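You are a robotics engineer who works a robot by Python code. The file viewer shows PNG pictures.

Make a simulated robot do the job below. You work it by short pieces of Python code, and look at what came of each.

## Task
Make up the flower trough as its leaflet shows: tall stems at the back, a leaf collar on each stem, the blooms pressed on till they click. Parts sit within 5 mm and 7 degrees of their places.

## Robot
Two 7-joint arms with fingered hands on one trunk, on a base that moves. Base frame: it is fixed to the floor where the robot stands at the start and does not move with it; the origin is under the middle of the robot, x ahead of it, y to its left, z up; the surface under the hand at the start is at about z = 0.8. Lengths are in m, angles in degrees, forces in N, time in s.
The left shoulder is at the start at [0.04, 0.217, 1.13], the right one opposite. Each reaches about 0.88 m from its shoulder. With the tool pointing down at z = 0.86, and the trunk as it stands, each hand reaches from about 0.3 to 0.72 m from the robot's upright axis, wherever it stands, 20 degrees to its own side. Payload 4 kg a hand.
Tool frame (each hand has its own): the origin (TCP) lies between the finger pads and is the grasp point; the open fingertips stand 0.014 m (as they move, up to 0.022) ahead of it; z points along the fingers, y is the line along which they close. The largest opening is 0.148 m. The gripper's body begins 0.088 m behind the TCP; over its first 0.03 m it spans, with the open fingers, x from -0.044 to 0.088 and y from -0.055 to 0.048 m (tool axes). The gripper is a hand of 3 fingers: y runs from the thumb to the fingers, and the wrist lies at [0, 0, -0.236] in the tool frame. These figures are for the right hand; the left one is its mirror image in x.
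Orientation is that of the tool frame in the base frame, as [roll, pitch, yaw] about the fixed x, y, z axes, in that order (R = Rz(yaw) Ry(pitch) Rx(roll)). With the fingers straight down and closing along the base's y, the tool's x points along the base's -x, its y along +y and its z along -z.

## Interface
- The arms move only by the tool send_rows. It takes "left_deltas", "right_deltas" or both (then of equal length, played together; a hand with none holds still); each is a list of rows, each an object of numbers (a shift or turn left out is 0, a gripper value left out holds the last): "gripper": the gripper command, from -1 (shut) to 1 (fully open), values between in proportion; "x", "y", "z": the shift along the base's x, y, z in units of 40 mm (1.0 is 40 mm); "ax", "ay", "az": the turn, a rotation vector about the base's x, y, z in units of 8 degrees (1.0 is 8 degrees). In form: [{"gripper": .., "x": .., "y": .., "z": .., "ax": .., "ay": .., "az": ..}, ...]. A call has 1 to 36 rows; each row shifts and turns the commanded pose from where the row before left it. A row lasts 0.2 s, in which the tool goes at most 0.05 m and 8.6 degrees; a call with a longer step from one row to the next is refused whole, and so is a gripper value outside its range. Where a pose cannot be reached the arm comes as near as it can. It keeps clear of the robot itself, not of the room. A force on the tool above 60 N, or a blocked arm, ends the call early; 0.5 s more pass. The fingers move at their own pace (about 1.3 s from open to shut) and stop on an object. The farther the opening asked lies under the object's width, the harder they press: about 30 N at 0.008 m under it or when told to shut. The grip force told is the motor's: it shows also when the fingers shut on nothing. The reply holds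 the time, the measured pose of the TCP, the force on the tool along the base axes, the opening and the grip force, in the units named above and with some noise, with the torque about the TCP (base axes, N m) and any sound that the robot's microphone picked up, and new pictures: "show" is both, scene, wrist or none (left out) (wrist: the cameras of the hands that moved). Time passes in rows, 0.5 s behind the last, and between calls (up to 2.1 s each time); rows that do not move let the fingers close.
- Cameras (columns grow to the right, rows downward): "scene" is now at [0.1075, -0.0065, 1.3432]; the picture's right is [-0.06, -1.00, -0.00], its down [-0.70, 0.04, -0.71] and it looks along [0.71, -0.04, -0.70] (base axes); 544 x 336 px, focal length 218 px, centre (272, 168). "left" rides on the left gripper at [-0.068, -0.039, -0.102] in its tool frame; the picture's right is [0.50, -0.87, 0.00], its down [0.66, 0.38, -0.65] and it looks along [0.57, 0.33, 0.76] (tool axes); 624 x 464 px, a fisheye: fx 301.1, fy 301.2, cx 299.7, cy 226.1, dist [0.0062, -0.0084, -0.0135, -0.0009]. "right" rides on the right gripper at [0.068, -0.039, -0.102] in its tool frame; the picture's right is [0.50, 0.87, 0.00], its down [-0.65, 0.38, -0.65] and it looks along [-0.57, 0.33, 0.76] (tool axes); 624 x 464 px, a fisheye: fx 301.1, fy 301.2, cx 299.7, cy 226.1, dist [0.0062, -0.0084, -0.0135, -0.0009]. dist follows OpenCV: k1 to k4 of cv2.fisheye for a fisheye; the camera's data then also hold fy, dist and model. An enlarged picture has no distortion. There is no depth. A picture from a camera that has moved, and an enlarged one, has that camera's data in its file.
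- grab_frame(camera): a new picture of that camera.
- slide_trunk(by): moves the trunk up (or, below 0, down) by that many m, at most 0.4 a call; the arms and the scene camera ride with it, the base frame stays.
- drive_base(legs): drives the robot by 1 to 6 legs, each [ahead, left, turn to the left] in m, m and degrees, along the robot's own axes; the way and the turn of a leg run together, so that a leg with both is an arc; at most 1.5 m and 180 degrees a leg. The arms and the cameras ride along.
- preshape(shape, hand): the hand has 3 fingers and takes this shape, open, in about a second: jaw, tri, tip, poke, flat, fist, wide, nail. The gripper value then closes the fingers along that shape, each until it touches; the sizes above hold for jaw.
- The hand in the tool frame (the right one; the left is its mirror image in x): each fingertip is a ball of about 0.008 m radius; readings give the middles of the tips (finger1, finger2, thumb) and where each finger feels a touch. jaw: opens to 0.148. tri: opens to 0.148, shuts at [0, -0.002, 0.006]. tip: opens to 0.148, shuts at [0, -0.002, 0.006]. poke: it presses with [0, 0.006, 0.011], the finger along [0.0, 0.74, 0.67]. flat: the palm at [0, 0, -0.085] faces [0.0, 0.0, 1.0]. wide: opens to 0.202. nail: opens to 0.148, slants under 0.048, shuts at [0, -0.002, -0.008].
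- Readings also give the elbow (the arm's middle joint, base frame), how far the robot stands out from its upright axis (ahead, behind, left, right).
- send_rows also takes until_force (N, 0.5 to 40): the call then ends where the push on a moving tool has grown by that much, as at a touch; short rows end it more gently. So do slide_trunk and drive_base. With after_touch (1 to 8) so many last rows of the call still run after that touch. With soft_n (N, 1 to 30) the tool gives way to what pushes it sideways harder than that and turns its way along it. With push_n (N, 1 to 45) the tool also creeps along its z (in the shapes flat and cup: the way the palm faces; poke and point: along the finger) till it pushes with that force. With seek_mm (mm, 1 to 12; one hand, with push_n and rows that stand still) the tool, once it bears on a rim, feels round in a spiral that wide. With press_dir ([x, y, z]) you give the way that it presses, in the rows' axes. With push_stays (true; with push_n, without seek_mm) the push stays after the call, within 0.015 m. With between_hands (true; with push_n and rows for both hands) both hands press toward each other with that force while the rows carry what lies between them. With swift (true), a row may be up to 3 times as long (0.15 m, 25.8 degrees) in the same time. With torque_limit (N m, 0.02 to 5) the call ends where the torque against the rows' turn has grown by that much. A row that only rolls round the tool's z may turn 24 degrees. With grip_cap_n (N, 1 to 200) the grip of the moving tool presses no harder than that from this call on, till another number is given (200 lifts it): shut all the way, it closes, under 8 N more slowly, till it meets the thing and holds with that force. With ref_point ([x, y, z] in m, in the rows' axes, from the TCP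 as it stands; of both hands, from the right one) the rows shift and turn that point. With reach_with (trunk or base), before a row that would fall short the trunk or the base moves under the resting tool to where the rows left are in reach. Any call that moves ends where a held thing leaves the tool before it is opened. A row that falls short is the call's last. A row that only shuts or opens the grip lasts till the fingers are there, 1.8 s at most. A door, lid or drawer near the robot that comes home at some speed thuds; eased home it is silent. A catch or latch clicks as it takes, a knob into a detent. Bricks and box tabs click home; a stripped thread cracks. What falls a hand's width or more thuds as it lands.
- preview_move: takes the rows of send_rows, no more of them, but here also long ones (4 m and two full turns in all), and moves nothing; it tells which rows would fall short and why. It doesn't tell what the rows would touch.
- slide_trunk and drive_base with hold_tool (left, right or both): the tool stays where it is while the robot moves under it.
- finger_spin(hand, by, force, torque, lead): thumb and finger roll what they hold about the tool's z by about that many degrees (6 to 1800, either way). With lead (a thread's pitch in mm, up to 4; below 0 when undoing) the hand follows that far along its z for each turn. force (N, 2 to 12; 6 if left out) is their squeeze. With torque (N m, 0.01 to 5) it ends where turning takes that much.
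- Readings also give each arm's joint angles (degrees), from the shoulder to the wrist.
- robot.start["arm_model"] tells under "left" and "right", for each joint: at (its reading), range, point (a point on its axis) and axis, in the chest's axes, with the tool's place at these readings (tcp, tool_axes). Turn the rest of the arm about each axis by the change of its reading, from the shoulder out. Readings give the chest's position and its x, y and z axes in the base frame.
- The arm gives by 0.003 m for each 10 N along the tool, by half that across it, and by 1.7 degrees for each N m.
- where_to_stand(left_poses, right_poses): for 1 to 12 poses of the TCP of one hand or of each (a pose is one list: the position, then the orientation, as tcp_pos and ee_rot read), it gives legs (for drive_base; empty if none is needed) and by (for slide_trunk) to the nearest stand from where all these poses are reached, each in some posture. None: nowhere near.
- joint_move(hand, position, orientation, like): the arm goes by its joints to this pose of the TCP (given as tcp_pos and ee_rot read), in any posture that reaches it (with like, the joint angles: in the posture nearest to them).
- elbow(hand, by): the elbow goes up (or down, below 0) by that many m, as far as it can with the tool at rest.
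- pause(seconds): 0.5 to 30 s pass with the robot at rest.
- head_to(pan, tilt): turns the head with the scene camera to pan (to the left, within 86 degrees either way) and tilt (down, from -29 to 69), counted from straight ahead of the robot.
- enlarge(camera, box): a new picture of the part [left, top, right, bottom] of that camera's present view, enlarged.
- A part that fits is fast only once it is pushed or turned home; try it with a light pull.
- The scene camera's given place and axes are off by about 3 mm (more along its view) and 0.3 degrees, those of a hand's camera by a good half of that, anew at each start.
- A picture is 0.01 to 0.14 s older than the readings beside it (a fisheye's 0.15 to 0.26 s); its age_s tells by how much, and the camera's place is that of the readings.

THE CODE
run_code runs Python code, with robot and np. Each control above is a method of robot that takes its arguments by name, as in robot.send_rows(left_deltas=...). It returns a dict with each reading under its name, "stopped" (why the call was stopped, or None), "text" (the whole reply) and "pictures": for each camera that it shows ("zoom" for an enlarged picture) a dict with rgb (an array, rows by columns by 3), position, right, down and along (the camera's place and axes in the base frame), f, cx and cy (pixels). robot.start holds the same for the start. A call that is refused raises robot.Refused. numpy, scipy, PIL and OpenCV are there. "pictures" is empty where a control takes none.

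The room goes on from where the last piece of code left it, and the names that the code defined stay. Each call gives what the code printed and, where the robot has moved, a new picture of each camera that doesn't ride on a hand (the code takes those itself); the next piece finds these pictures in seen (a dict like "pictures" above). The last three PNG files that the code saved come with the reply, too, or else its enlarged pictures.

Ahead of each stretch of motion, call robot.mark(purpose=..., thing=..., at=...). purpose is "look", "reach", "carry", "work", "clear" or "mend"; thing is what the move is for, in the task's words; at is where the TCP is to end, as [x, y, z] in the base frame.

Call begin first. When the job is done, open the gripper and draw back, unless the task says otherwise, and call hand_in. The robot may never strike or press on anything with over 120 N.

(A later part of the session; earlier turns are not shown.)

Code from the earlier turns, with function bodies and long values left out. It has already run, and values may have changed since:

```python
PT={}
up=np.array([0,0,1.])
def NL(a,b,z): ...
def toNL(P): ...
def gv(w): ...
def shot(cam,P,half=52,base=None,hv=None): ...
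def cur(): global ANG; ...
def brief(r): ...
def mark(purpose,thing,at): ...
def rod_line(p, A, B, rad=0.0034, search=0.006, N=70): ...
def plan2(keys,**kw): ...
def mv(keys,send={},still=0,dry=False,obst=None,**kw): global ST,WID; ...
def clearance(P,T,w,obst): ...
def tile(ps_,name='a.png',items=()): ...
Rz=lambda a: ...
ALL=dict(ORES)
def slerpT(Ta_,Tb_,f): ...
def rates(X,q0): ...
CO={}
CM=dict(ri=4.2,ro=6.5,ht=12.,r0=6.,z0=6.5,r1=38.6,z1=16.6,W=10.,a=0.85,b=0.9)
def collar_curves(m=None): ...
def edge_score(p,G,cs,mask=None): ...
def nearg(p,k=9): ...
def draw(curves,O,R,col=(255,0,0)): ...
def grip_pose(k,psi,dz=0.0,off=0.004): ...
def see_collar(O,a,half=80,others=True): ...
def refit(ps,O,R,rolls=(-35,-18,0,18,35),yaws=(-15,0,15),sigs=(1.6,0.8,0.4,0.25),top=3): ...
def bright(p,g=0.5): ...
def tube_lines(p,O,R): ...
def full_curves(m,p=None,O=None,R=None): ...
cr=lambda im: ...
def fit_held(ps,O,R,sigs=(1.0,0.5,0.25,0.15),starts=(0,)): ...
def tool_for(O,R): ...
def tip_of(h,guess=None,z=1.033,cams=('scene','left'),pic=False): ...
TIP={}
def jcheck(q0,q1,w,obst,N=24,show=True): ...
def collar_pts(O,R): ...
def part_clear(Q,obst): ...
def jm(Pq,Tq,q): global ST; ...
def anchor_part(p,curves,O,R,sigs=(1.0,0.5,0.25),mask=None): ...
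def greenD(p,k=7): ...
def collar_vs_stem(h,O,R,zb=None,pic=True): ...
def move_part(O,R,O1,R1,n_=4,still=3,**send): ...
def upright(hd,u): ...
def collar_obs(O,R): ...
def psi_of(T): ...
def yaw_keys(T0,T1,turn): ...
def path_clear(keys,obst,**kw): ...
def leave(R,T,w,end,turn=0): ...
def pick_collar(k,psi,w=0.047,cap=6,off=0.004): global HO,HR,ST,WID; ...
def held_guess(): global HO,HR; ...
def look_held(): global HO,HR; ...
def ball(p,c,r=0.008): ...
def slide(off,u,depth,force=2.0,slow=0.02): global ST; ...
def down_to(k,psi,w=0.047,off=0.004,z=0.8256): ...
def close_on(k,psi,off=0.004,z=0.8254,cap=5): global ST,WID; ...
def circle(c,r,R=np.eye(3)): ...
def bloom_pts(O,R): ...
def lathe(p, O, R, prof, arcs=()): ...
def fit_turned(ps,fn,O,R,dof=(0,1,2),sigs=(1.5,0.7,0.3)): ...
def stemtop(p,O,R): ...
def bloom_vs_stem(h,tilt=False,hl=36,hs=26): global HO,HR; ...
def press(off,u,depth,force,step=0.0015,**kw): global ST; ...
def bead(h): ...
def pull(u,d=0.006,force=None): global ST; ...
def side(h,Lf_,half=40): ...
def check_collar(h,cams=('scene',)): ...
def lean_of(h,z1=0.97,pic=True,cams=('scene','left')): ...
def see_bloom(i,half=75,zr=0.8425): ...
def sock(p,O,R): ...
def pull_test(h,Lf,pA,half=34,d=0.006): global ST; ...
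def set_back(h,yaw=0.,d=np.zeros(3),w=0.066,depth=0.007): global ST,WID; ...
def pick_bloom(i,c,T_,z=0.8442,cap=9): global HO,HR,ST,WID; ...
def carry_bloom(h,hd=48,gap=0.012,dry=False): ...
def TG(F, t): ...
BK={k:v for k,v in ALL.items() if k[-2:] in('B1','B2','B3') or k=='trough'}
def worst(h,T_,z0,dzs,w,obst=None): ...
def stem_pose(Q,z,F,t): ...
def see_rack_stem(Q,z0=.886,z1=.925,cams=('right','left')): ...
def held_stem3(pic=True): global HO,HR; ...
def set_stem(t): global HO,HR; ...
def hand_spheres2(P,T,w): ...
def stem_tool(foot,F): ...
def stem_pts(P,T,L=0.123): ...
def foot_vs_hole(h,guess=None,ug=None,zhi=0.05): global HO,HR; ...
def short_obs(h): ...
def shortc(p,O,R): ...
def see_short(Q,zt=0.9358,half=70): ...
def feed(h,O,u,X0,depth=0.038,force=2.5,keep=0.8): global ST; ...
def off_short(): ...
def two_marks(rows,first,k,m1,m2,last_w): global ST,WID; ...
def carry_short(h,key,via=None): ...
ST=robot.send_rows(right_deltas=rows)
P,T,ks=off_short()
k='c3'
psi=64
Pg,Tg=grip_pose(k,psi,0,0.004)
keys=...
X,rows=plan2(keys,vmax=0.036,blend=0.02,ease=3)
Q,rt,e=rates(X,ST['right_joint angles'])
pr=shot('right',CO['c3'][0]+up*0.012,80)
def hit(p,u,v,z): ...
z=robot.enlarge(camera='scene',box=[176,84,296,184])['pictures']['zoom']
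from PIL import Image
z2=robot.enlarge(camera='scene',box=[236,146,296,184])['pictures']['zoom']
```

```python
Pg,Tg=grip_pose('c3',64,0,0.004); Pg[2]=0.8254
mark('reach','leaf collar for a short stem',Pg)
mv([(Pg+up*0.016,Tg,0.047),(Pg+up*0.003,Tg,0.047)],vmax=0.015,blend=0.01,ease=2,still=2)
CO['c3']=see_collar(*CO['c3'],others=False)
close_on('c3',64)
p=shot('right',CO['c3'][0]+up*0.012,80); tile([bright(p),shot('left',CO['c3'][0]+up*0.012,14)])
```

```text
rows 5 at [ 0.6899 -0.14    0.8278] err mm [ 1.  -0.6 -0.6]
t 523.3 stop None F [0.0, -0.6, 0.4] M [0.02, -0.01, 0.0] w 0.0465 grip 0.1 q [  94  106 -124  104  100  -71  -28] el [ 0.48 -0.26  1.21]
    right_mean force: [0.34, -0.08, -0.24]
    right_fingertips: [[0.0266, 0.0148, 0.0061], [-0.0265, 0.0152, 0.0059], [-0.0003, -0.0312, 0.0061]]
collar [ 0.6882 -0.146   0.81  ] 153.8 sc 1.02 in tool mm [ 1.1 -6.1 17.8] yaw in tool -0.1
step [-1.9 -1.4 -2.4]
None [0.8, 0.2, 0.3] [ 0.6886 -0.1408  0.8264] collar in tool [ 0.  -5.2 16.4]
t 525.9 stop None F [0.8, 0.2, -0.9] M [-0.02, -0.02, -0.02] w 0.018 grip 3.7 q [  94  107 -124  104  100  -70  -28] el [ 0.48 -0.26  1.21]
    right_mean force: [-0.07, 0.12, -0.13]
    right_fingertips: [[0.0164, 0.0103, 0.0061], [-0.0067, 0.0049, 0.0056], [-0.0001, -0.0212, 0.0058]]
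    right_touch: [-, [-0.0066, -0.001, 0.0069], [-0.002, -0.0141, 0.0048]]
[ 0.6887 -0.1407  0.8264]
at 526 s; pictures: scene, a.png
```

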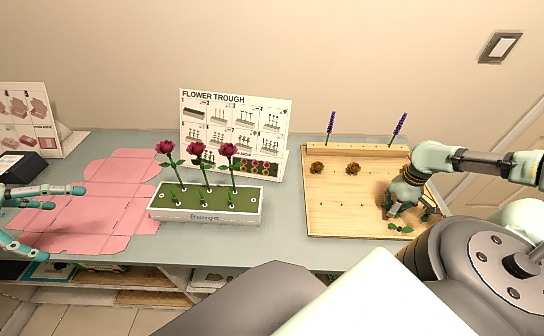

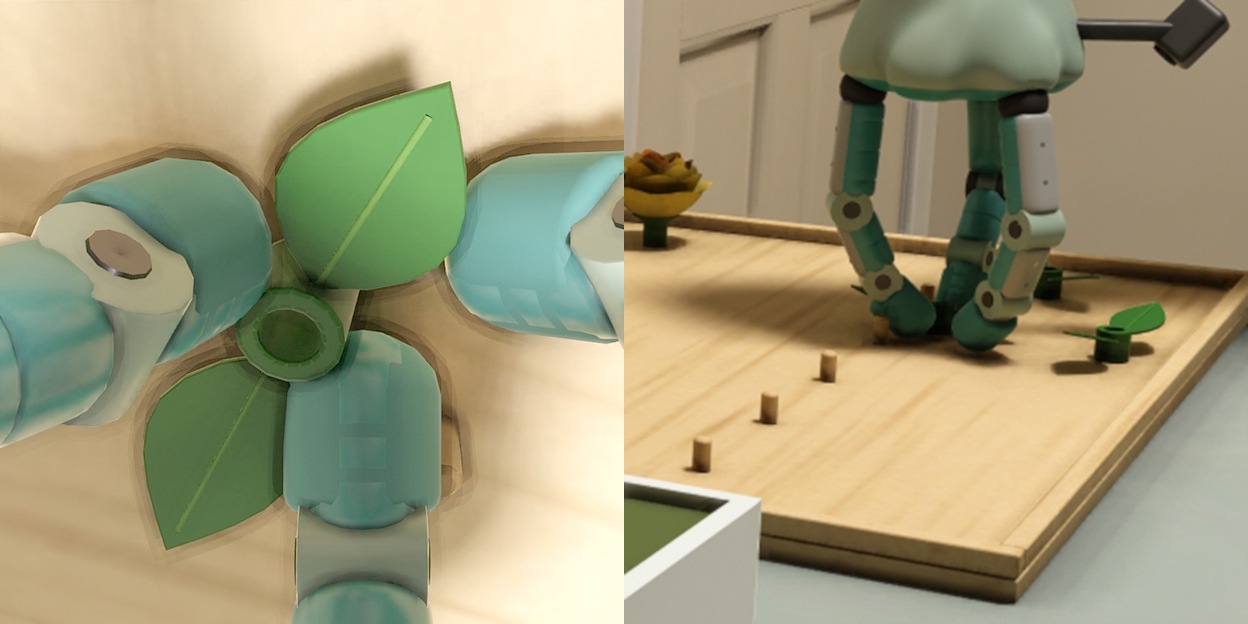

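```python
ST=robot.pause(seconds=0.5); brief(ST)
P,T=cur(); p0=shot('right',CO['c3'][0]+up*0.012,80)
O2,R2=fit_held([p0],CO['c3'][0],Rz(CO['c3'][1]),sigs=(2,1,.5,.25,.15),starts=(0,-0.003,0.003))
tile([bright(p0),shot('left',CO['c3'][0]+up*0.012,12)],items=draw(collar_curves(),O2,R2))
```

```text
t 526.4 stop None F [0.5, 0.0, 0.0] M [0.0, 0.0, 0.01] w 0.0173 grip 4.3 q [  94  107 -124  104  100  -70  -28] el [ 0.48 -0.26  1.21]
    right_mean force: [0.03, -0.01, 0.26]
    right_fingertips: [[0.0121, 0.0062, 0.0044], [-0.0051, 0.0058, 0.0054], [0.0007, -0.0193, 0.0057]]
    right_touch: [-, [-0.0063, -0.0003, 0.0057], [-0.0016, -0.013, 0.0058]]
sc 0.719 [ 0.6886 -0.1454  0.8119] heading 161.2 in tool mm [-0.3 -4.7 14.5] axis in tool [-0.183 -0.139 -0.973] leaf axis [ 0.978 -0.129 -0.166]
at 526 s; pictures: scene, a.png
```

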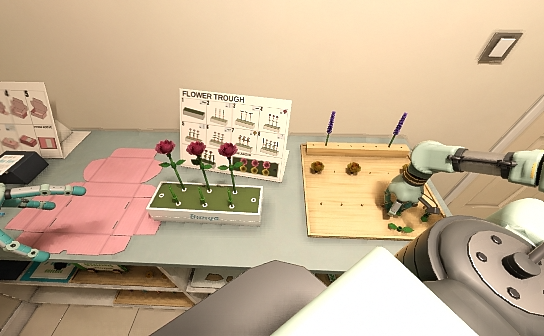

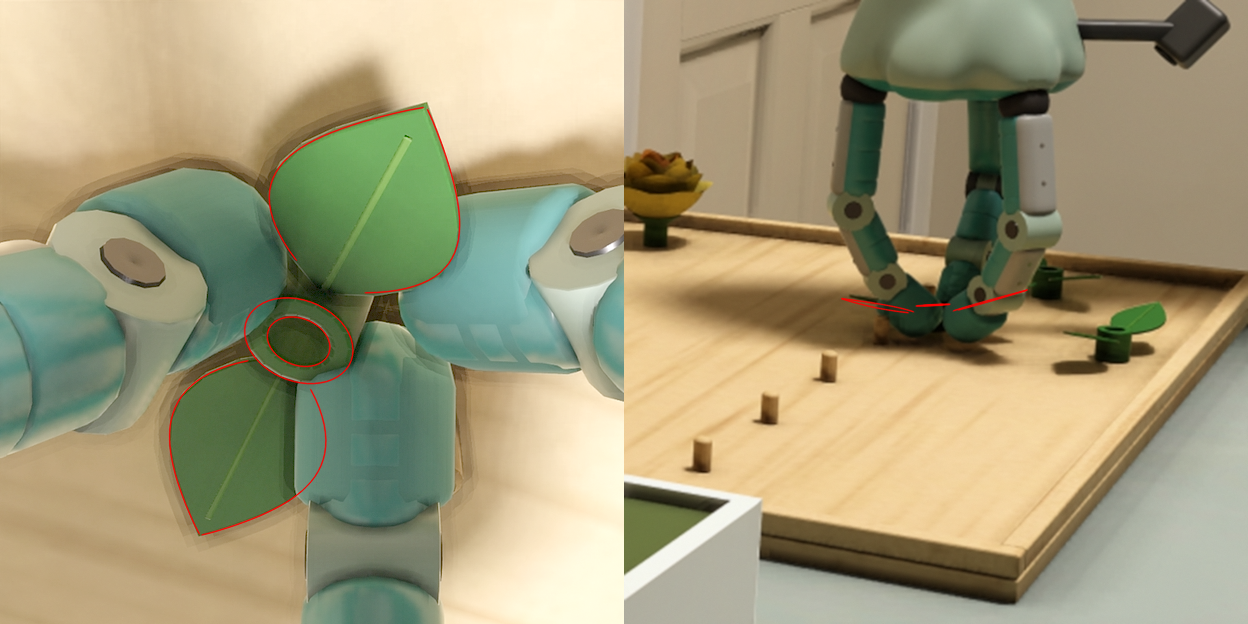

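```python
HO=T.T@(O2-P); HR=T.T@R2
mark('carry','leaf collar onto a short stem',P+up*0.035)
mv([(P+up*0.035,T)],vmax=0.012,ease=2,still=3)
O2,R2=look_held(); P,T=cur()
p0=shot('right',O2+R2[:,2]*0.004,80)
tile([bright(p0),shot('left',O2,12)],items=draw(collar_curves(),O2,R2))
```

```text
rows 7 at [ 0.6885 -0.1412  0.8608] err mm [-0.2 -0.5 -0.6]
t 527.8 stop None F [0.5, -0.3, -0.2] M [0.04, 0.02, 0.02] w 0.0165 grip 4.8 q [  94  109 -118  107  104  -80  -26] el [ 0.46 -0.27  1.21]
    right_mean force: [0.07, -0.12, -0.07]
    right_fingertips: [[0.0103, 0.0056, 0.0036], [-0.0054, 0.0049, 0.0044], [0.0007, -0.0193, 0.0057]]
    right_touch: [-, [-0.005, -0.001, 0.0051], [-0.0025, -0.0146, 0.0048]]
sc 0.779 [ 0.6887 -0.1459  0.8459] heading 161.2 in tool mm [-0.6 -4.7 14.9] axis in tool [-0.195 -0.169 -0.966] leaf axis [ 0.976 -0.13  -0.174]
at 528 s; pictures: scene, a.png
```

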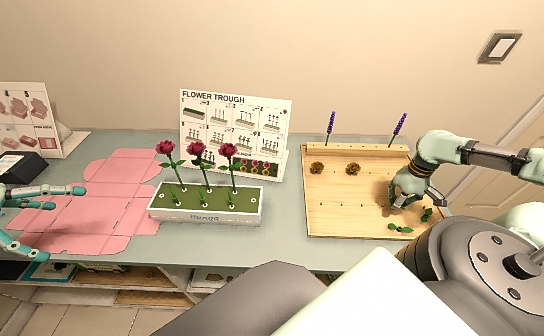

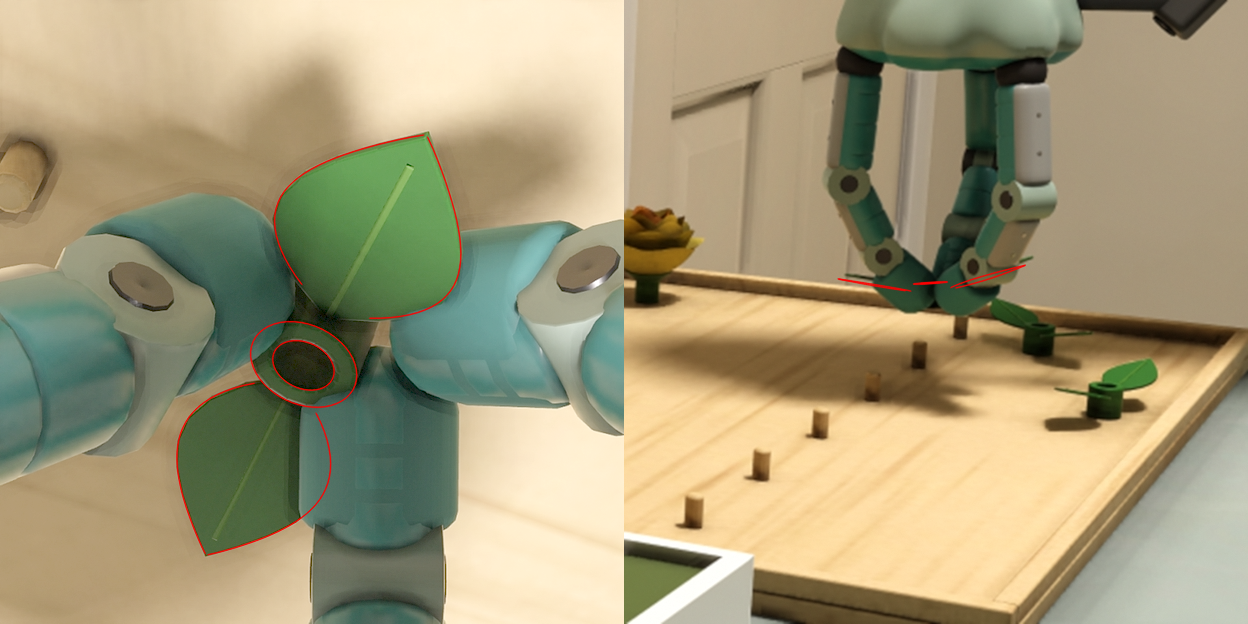

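```python
del ALL['c3']
def col_pose(h,hd,z,u=up,flip=None):
    # tool pose that holds the collar on stem h, bottom at height z, leaves at heading hd
    O=PT[h]+u*(z-PT[h][2])/u[2]; c=[tool_for(O,upright(hd+a,u)) for a in (0,180)]
    return min(c,key=lambda x:abs((psi_of(x[1])-150+180)%360-180)) if flip is None else c[flip]
def col_room(h,hd,u=up,w=0.018,zs=(0.9025,0.915,0.93,0.945,0.96,0.97),**kw):
    r=[clearance(*col_pose(h,hd,z,u,**kw),w,BK) for z in zs]; T_=col_pose(h,hd,0.9,u,**kw)[1]
    print(h,hd,'psi %.0f'%psi_of(T_),'wrist lean (n,l)',np.degrees(toNL(-T_[:,2])[:2]).round(),[(round(a[0]*1e3),a[1]) for a in r])
for hh,hds in (('hF1',(88,48,20)),('hF2',(48,30,10)),('hF3',(88,48,20))):
    for hd in hds: col_room(hh,hd)
ut=np.array([0,0,1.])+NL(-0.07,0,0); ut/=np.linalg.norm(ut)
for hh,hds in (('hF1',(88,48,20)),('hF2',(48,30,10)),('hF3',(88,48,20))):
    for hd in hds:
        r=[]
        for z in (0.9025,0.915,0.93,0.945,0.96,0.97):
            O=np.r_[PT[hh][:2],z]; c=[tool_for(O,upright(hd+a,ut)) for a in (0,180)]; c=min(c,key=lambda x:abs((psi_of(x[1])-150+180)%360-180)); a=clearance(*c,0.018,BK); r.append((round(a[0]*1e3),a[1]))
        print('tilted 4',hh,hd,r)
```

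```text
hF1 88 psi 170 wrist lean (n,l) [ -7. -13.] [(-4, 'B2'), (-6, 'pB2'), (-14, 'pB2'), (-10, 'pB2'), (-11, 'pB2'), (-7, 'pB1')]
hF1 48 psi 130 wrist lean (n,l) [-14.  -5.] [(23, 'cB1'), (17, 'cB1'), (14, 'cB1'), (16, 'pB1'), (14, 'pB1'), (10, 'pB1')]
hF1 20 psi 102 wrist lean (n,l) [-15.   2.] [(25, 'pB1'), (21, 'pB1'), (17, 'pB1'), (18, 'pB1'), (24, 'cB1'), (23, 'cB1')]
hF2 48 psi 130 wrist lean (n,l) [-14.  -5.] [(12, 'cB2'), (6, 'cB2'), (0, 'cB2'), (6, 'cB2'), (11, 'cB2'), (9, 'pB2')]
hF2 30 psi 112 wrist lean (n,l) [-15.  -1.] [(20, 'cB2'), (16, 'cB2'), (10, 'cB2'), (14, 'cB2'), (14, 'cB2'), (14, 'cB2')]
hF2 10 psi 92 wrist lean (n,l) [-14.   4.] [(23, 'pB2'), (19, 'pB2'), (15, 'pB2'), (16, 'pB2'), (21, 'cB2'), (20, 'cB2')]
hF3 88 psi 170 wrist lean (n,l) [ -7. -13.] [(5, 'B3'), (2, 'cB3'), (1, 'cB3'), (2, 'pB3'), (-3, 'pB3'), (-8, 'pB3')]
hF3 48 psi 130 wrist lean (n,l) [-14.  -5.] [(22, 'pB3'), (18, 'cB3'), (15, 'pB3'), (16, 'pB3'), (12, 'pB3'), (9, 'pB3')]
hF3 20 psi 102 wrist lean (n,l) [-15.   2.] [(24, 'pB3'), (21, 'pB3'), (17, 'pB3'), (18, 'pB3'), (24, 'cB3'), (23, 'pB3')]
tilted 4 hF1 88 [(4, 'B2'), (0, 'pB2'), (-11, 'pB2'), (-16, 'pB2'), (-5, 'pB2'), (-3, 'pB1')]
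tilted 4 hF1 48 [(23, 'trough'), (21, 'cB1'), (19, 'cB1'), (23, 'cB1'), (18, 'pB1'), (13, 'pB1')]
tilted 4 hF1 20 [(23, 'trough'), (30, 'pB1'), (25, 'pB1'), (26, 'pB1'), (26, 'cB1'), (24, 'cB1')]
tilted 4 hF2 48 [(16, 'cB2'), (10, 'cB2'), (5, 'cB2'), (10, 'cB2'), (13, 'cB2'), (13, 'pB2')]
tilted 4 hF2 30 [(23, 'trough'), (19, 'cB2'), (15, 'cB2'), (18, 'cB2'), (16, 'cB2'), (16, 'cB2')]
tilted 4 hF2 10 [(23, 'trough'), (28, 'pB2'), (23, 'pB2'), (24, 'pB2'), (22, 'cB2'), (22, 'cB2')]
tilted 4 hF3 88 [(9, 'B3'), (6, 'cB3'), (4, 'cB3'), (8, 'pB3'), (1, 'pB3'), (-4, 'pB3')]
tilted 4 hF3 48 [(23, 'trough'), (22, 'cB3'), (20, 'cB3'), (24, 'pB3'), (17, 'pB3'), (12, 'pB3')]
tilted 4 hF3 20 [(23, 'trough'), (29, 'pB3'), (25, 'pB3'), (26, 'pB3'), (26, 'cB3'), (25, 'cB3')]
at 528 s; pictures: none, as the robot has not moved
```

```python
h='hF2'
for hh in ('hF1','hF2','hF3'):
    TIP[hh]=tip_of(hh,z=PT[hh][2]+0.0895,pic=False)
Tp,u=TIP[h]
pl=shot('left',Tp,25); ps=shot('scene',Tp,14); tile([pl,ps],items=[([Tp],(255,0,0)),([Tp-up*.0095],(0,0,255))])
P,T=cur(); P1,T1=col_pose(h,25,Tp[2]+0.007,u)
print(toNL(P1),psi_of(T1))
keys=[(NL(.70,-.08,.93),slerpT(T,T1,.05)),(NL(.71,.12,.98),slerpT(T,T1,.35)),(NL(.635,.30,1.0),slerpT(T,T1,.85)),(P1+NL(-.015,-.03,.016),T1),(P1+up*0.005,T1),(P1,T1)]
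WID=0.018; X=path_clear(keys,ALL,vmax=0.04,blend=0.03,ease=3); Q,rt,e=rates(X,ST['right_joint angles']); print(Q[::3].round(),rt.round(),e)
print([part_clear(collar_pts(x[0]+x[1]@HO,x[1]@HR),ALL) for x in X]); WID=0.
```

```text
[('scene', 'r3.45', 'sc1.46', 'w1.00', [0.0, -0.0]), ('left', 'r3.40', 'sc1.34', 'w1.00', [0.0, -0.0])]
hF1 tip [0.65   0.5516 0.9583] lean [-0.48 -0.5 ] shifts [array([ 0.2, -0.1,  0.1]), array([ 1.2,  0.6, -0.5])]
    [('scene', 'r3.50', 'sc1.41', 'w1.00', [0.0, -0.0]), ('left', 'r3.35', 'sc1.21', 'w1.00', [-0.0, -0.0])]
hF2 tip [0.6489 0.4657 0.9578] lean [-0.12 -0.96] shifts [array([ 0.2, -0.1,  0.2]), array([ 1.5,  0.5, -0.6])]
    [('scene', 'r3.45', 'sc1.38', 'w1.00', [-0.0, -0.0]), ('left', 'r3.20', 'sc1.84', 'w1.00', [0.0, -0.0])]
hF3 tip [0.647  0.3805 0.9573] lean [-0.72 -0.86] shifts [array([ 0.1, -0.2,  0.1]), array([ 1.6,  0.3, -0.5])]
[0.642  0.4686 0.9784] 107.3669685301742
19 rows {'B2': (34.0, 19), 'floor': (36.0, 0), 'cB2': (14.3, 19), 'pegs': (25.4, 0), 'cB3': (29.6, 18), 'pB1': (39.8, 19), 'pB2': (22.9, 19), 'pB3': (22.5, 17), 'F2': (9.2, 19), 'F3': (24.0, 16)}
[[  94.  108. -118.  106.  104.  -79.  -26.]
 [  93.  106. -106.  113.  111.  -92.  -14.]
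 [  93.   93. -101.  122.  113. -100.    4.]
 [  95.   75.  -99.  125.  116. -105.   17.]
 [  97.   56. -100.  129.  116. -108.   29.]
 [  97.   36.  -99.  120.  115. -109.   31.]
 [  93.   21.  -97.  101.  113. -109.   22.]] [2. 7. 6. 7. 4. 6. 6.] 7.193348012812642e-05
[(36, 'floor'), (39, 'pegs'), (54, 'pegs'), (87, 'pegs'), (100, 'pegs'), (114, 'pegs'), (119, 'pegs'), (132, 'pegs'), (138, 'pegs'), (147, 'tray'), (154, 'tray'), (119, 'cB3'), (84, 'cB3'), (54, 'cB3'), (34, 'cB3'), (24, 'cB3'), (22, 'cB3'), (22, 'cB2'), (15, 'F2'), (4, 'F2')]
at 528 s; pictures: a.png
```

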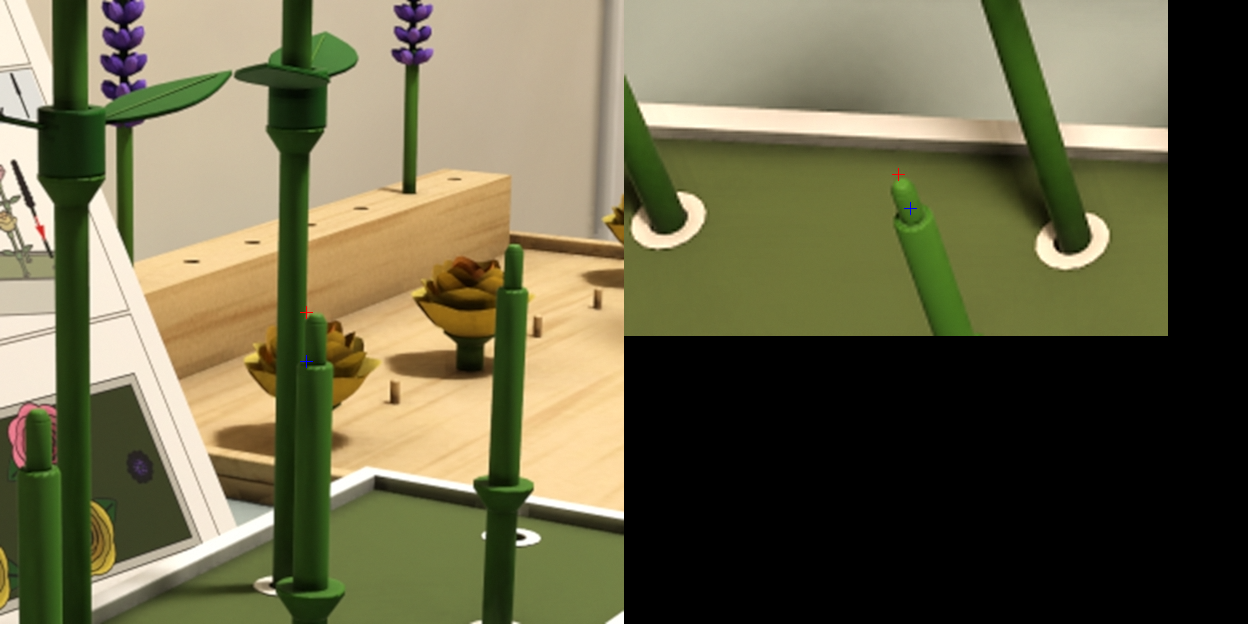

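```python
mark('carry','leaf collar onto the middle short stem',P1)
mv(keys,vmax=0.04,blend=0.03,ease=3,still=3)
O2,R2=look_held()
pr=shot('right',O2-up*0.01,100); pl=shot('left',O2,30); ps=shot('scene',O2-up*0.02,34)
tile([bright(pr,0.6),bright(pl,0.7),bright(ps,0.7)],items=draw(collar_curves(),O2,R2)+[([PT[h],Tp],(0,0,255))])
```

```text
rows 22 at [0.6418 0.4684 0.9773] err mm [-0.1 -0.2 -1. ]
t 533.1 stop None F [-0.7, 0.9, 0.4] M [0.01, -0.01, -0.01] w 0.017 grip 5.3 q [  92   21  -98  101  112 -108   22] el [0.67 0.2  1.24]
    right_mean force: [-0.17, 0.0, -0.14]
    right_fingertips: [[0.0094, 0.006, 0.0022], [-0.0051, 0.0049, 0.0063], [-0.0003, -0.0186, 0.0054]]
    right_touch: [[0.0113, -0.0007, 0.0], [-0.0047, -0.0004, 0.0056], [-0.0018, -0.0128, 0.0048]]
sc 0.896 [0.6489 0.465  0.9639] heading -155.7 in tool mm [-0.4 -5.  14.7] axis in tool [-0.255 -0.111 -0.96 ] leaf axis [ 0.962 -0.125 -0.241]
at 533 s; pictures: scene, a.png
```

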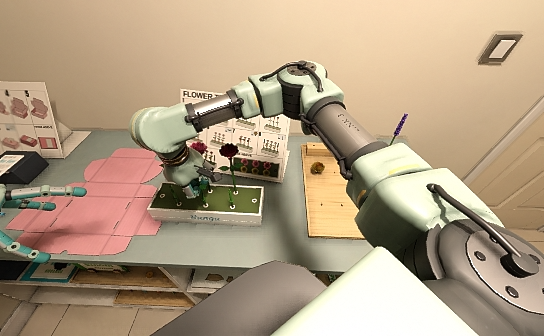

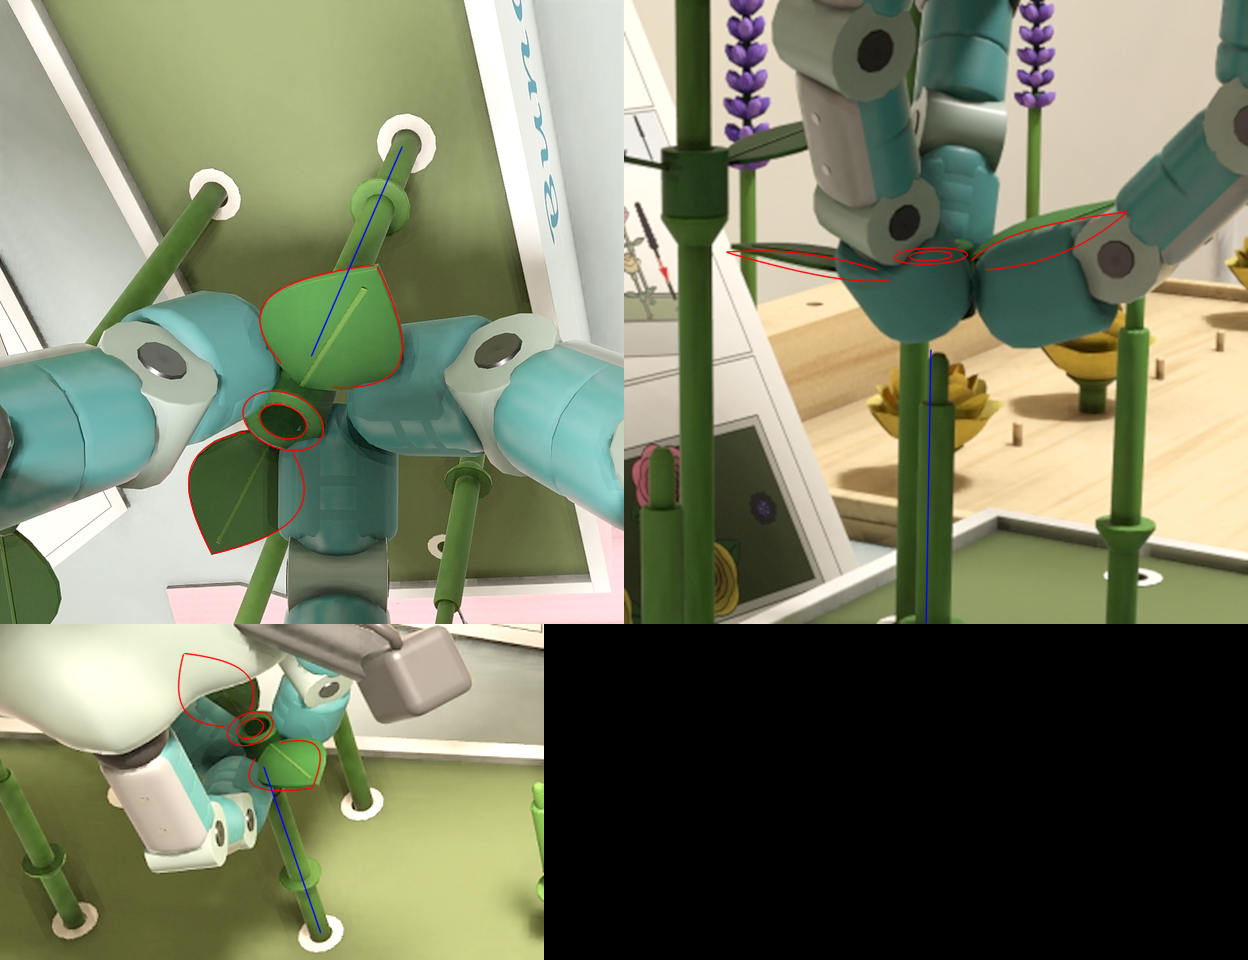

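```python
def col_vs(h,O,R,pic=True,sr=(0.062,0.085),sl=(0.0,0.05),ss=(0.02,0.05)):
    Tp,u=TIP[h]; H=PT[h]; pt=lambda s:Tp-u*s; A=[];B=[];ps=[]
    pr=shot('right',O-up*0.02,100); pl=shot('left',O-up*0.015,36); p_s=shot('scene',O-up*0.02,34)
    for p,(s0,s1) in ((pr,sr),(pl,(0.011,0.05)),(p_s,ss)):
        if p is not pr:
            p=anchor_part(p,full_curves(CM,p,O,R),O,R,mask=greenD(p)); print('  ',p['cam'],'shift',(toNL(p['shift'])*1e3).round(1),round(p['sc'],2))
        a,b,r_,sc,w=rod_line(p,pt(s1),pt(s0),0.0034,0.004); c=np.cross((a+b)/2-p['position'],u); c/=np.linalg.norm(c)
        A.append(c[:2]); B.append(c@(p['position']-O)); ps.append(p); print('  ',p['cam'],'r %.2f sc %.2f'%(r_*1e3,sc),'normal',toNL(c).round(2),'miss mm %.2f'%(B[-1]*1e3))
    s=np.linalg.lstsq(np.array(A),np.array(B),rcond=None)[0]; off=np.r_[s,0]
    print('   stem axis minus collar bottom (n,l) mm',(toNL(off)*1e3).round(2),'resid',((np.array(A)@s-B)*1e3).round(2),'gap',round((O[2]-Tp[2])*1e3,1),'collar tilt vs stem',np.degrees(toNL(R[:,2]-u)[:2]).round(1))
    if pic: tile([bright(p,0.65) for p in ps],items=draw(collar_curves(),O,R)+[([O+off-u*0.095,O+off],(0,0,255))])
    return off
off=col_vs(h,O2,R2)
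```

```text
   right r 3.50 sc 1.09 normal [ 0.76 -0.65 -0.01] miss mm -1.14
   left shift [ 0.9  0.7 -0.8] 0.33
   left r 3.45 sc 1.37 normal [-0.87 -0.49 -0.  ] miss mm -0.21
   scene shift [-0.9  1.7  0.1] 0.71
   scene r 3.65 sc 0.75 normal [ 0.48 -0.88 -0.02] miss mm -2.45
   stem axis minus collar bottom (n,l) mm [-0.6   1.89  0.  ] resid [-0.54 -0.19  0.51] gap 6.1 collar tilt vs stem [0.7 4.7]
at 533 s; pictures: a.png
```

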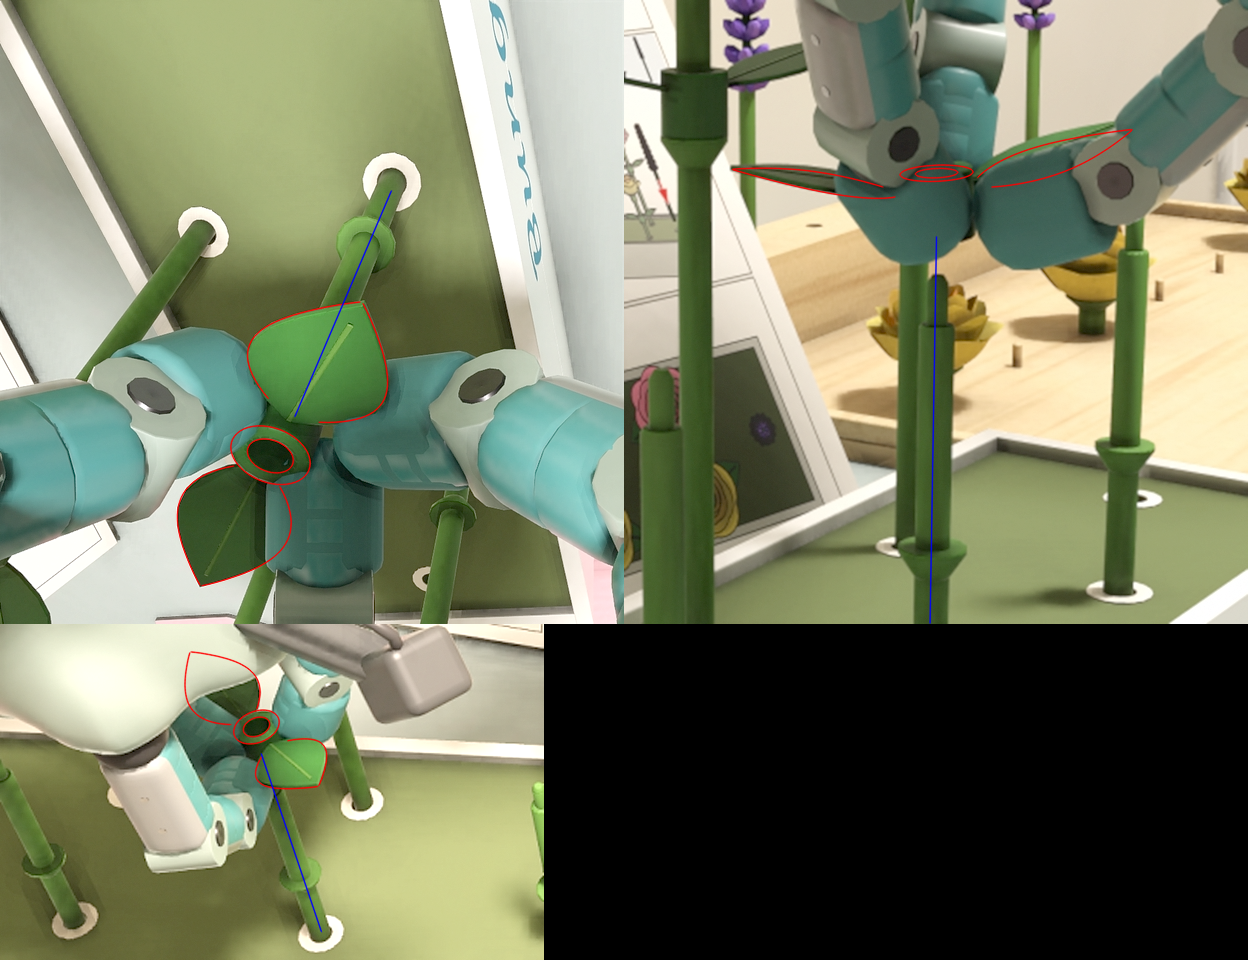

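```python
def hd_of(R): return np.degrees(np.arctan2(R[1,0],R[0,0]))
move_part(O2,R2,O2+off-u*0.003,upright(hd_of(R2),u),n_=3,still=3)
O2,R2=look_held(); off=col_vs(h,O2,R2)
```

```text
at [0.6419 0.4685 0.9756] err mm [ 0.5 -1.1  1.1] deg [-0.3   0.02  0.05]
t 534.3 stop None F [0.0, -0.3, -1.3] M [-0.01, -0.04, 0.03] w 0.0165 grip 4.5 q [  91   23  -96  105  106 -105   23] el [0.68 0.19 1.23]
    right_mean force: [-0.19, -0.09, 0.47]
    right_fingertips: [[0.0095, 0.0052, 0.0035], [-0.0051, 0.0049, 0.0063], [-0.0003, -0.0186, 0.0054]]
    right_touch: [[0.0112, -0.0003, -0.0007], [-0.0045, -0.0016, 0.006], [-0.0019, -0.0132, 0.0054]]
sc 0.806 [0.6489 0.4659 0.9623] heading -155.4 in tool mm [-0.2 -5.  14.4] axis in tool [-0.261 -0.124 -0.957] leaf axis [ 0.961 -0.131 -0.245]
   right r 3.50 sc 1.59 normal [ 0.79 -0.62 -0.01] miss mm -1.34
   left shift [ 1.2  0.8 -0.4] 0.31
   left r 3.45 sc 1.39 normal [-0.87 -0.49 -0.  ] miss mm -0.10
   scene shift [-0.4  1.7  0.5] 0.62
   scene r 3.65 sc 0.81 normal [ 0.48 -0.88 -0.02] miss mm -1.46
   stem axis minus collar bottom (n,l) mm [-0.64  1.33  0.  ] resid [ 0.02  0.01 -0.02] gap 4.5 collar tilt vs stem [ 0.7 -0.1]
at 534 s; pictures: scene, a.png
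```

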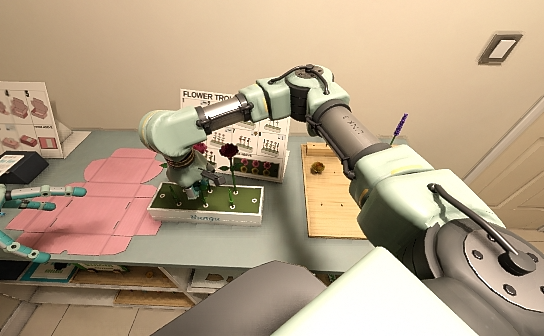

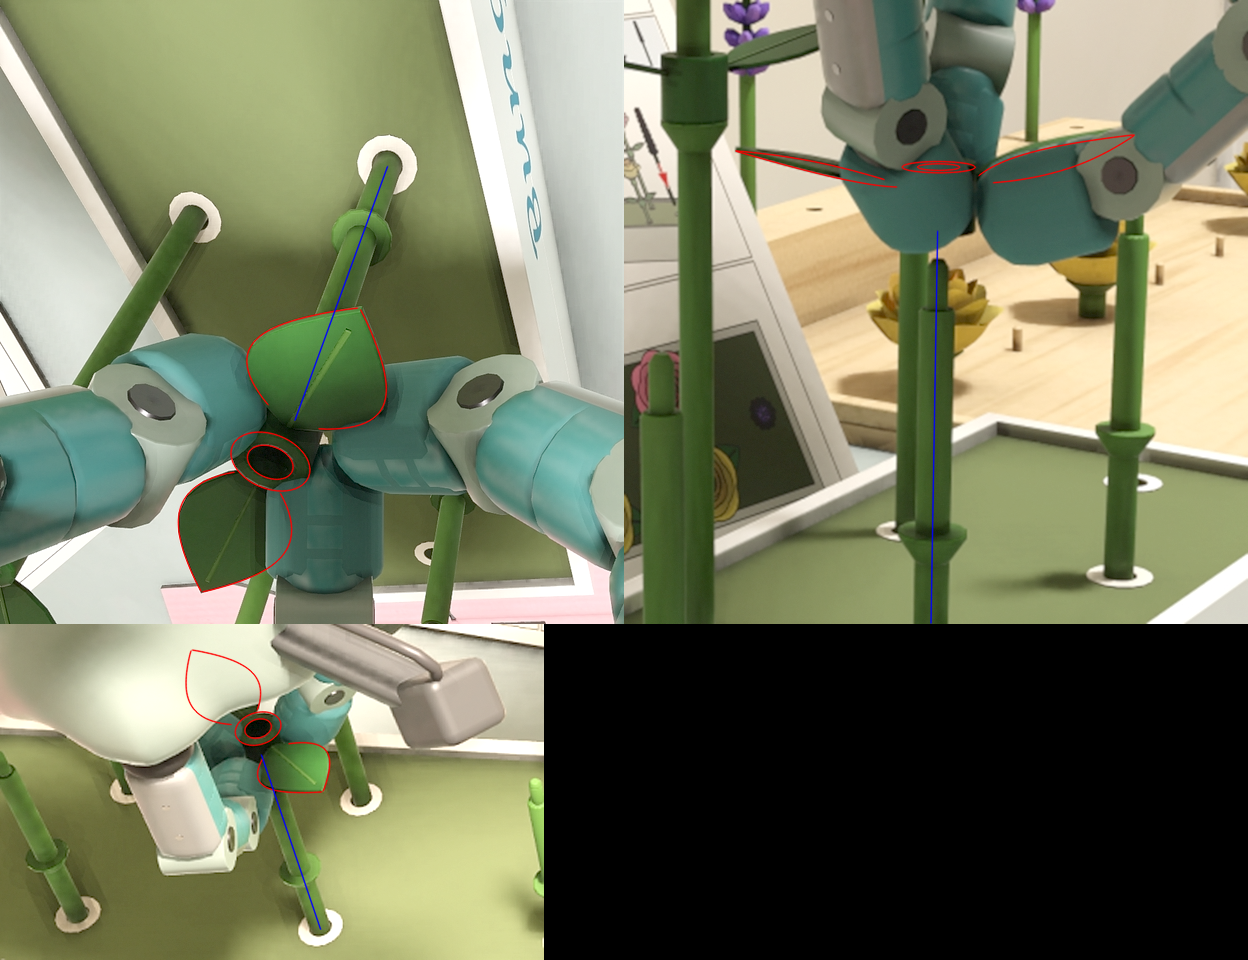

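```python
col_room(h,24.6,u); col_room(h,48,u)
mark('work','slide the leaf collar down the middle short stem',cur()[0]-u*0.057)
slide(off*0.7,u,0.057,force=2.0)
O2,R2=look_held()
pr=shot('right',O2-up*0.0,100); pl=shot('left',O2+up*0.02,40); ps=shot('scene',O2+up*0.02,34)
tile([bright(pr,0.6),bright(pl,0.7),bright(ps,0.7)],items=draw(collar_curves(),O2,R2))
```

```text
hF2 24.6 psi 107 wrist lean (n,l) [-16.  -5.] [(24, 'trough'), (21, 'cB2'), (16, 'cB2'), (17, 'cB2'), (16, 'cB2'), (15, 'cB2')]
hF2 48 psi 130 wrist lean (n,l) [-13. -11.] [(13, 'cB2'), (7, 'cB2'), (1, 'cB2'), (3, 'cB2'), (10, 'cB2'), (9, 'cB2')]
moved mm [ -3.93   2.65 -56.86] z 0.9188
t 538.2 stop None F [-0.5, -0.7, 0.1] M [0.03, 0.02, 0.01] w 0.0165 grip 5.1 q [  84   22  -97  103   99 -103   22] el [0.67 0.19 1.19]
    right_fingertips: [[0.0095, 0.0052, 0.0035], [-0.0051, 0.0049, 0.0063], [-0.0003, -0.0186, 0.0054]]
    right_touch: [[0.0109, -0.0003, -0.0003], [-0.0064, -0.0004, 0.0061], [-0.0016, -0.013, 0.0054]]
sc 0.626 [0.6447 0.468  0.906 ] heading -155.2 in tool mm [ 0.2 -5.3 13.7] axis in tool [-0.262 -0.107 -0.959] leaf axis [ 0.96  -0.134 -0.248]
at 538 s; pictures: scene, a.png
```

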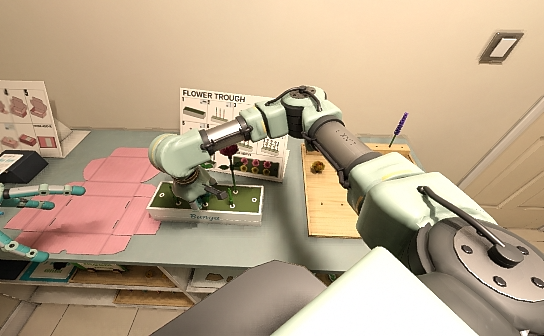

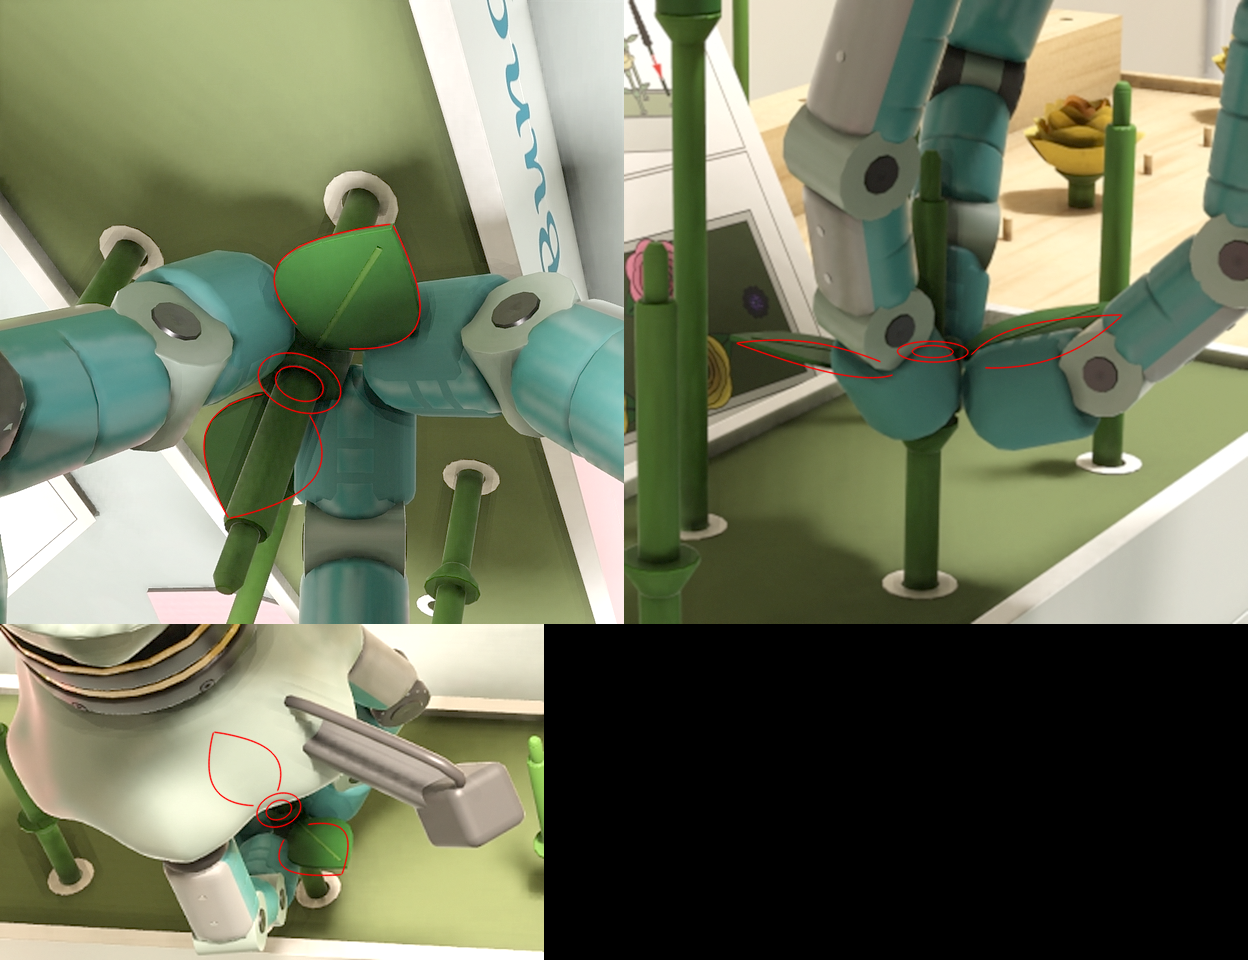

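```python
Ot=np.r_[O2[:2],0.9035]+NL(0.0015,-0.001,0)
mark('work','turn the leaf collar to the leaflet direction',tool_for(Ot,upright(48-180,u))[0])
move_part(O2,R2,Ot,upright(48-180,u),n_=5,still=3)
O2,R2=look_held()
pr=shot('right',O2-up*0.0,100); pl=shot('left',O2+up*0.02,40); ps=shot('left',O2+up*0.08,90)
tile([bright(pr,0.6),bright(pl,0.7),bright(ps,0.7)],items=draw(collar_curves(),O2,R2))
```

```text
at [0.642  0.4661 0.9165] err mm [ 2.6 -2.   0.3] deg [-0.02  0.01 -0.07]
t 539.8 stop None F [0.1, 0.4, 2.1] M [-0.04, -0.03, -0.01] w 0.0165 grip 5.3 q [ 80  28 -92 107  93 -97  -5] el [0.68 0.15 1.17]
    right_mean force: [-0.23, -0.14, 1.87]
    right_fingertips: [[0.0085, 0.0057, 0.002], [-0.0051, 0.0049, 0.0063], [-0.0003, -0.0186, 0.0054]]
    right_touch: [[0.0111, 0.0001, -0.0014], [-0.005, -0.0008, 0.0058], [-0.0016, -0.0127, 0.0053]]
sc 0.617 [0.65   0.4673 0.9033] heading -132.8 in tool mm [-1.  -5.2 14.6] axis in tool [-0.254 -0.09  -0.963] leaf axis [ 0.963 -0.121 -0.242]
at 540 s; pictures: scene, a.png
```

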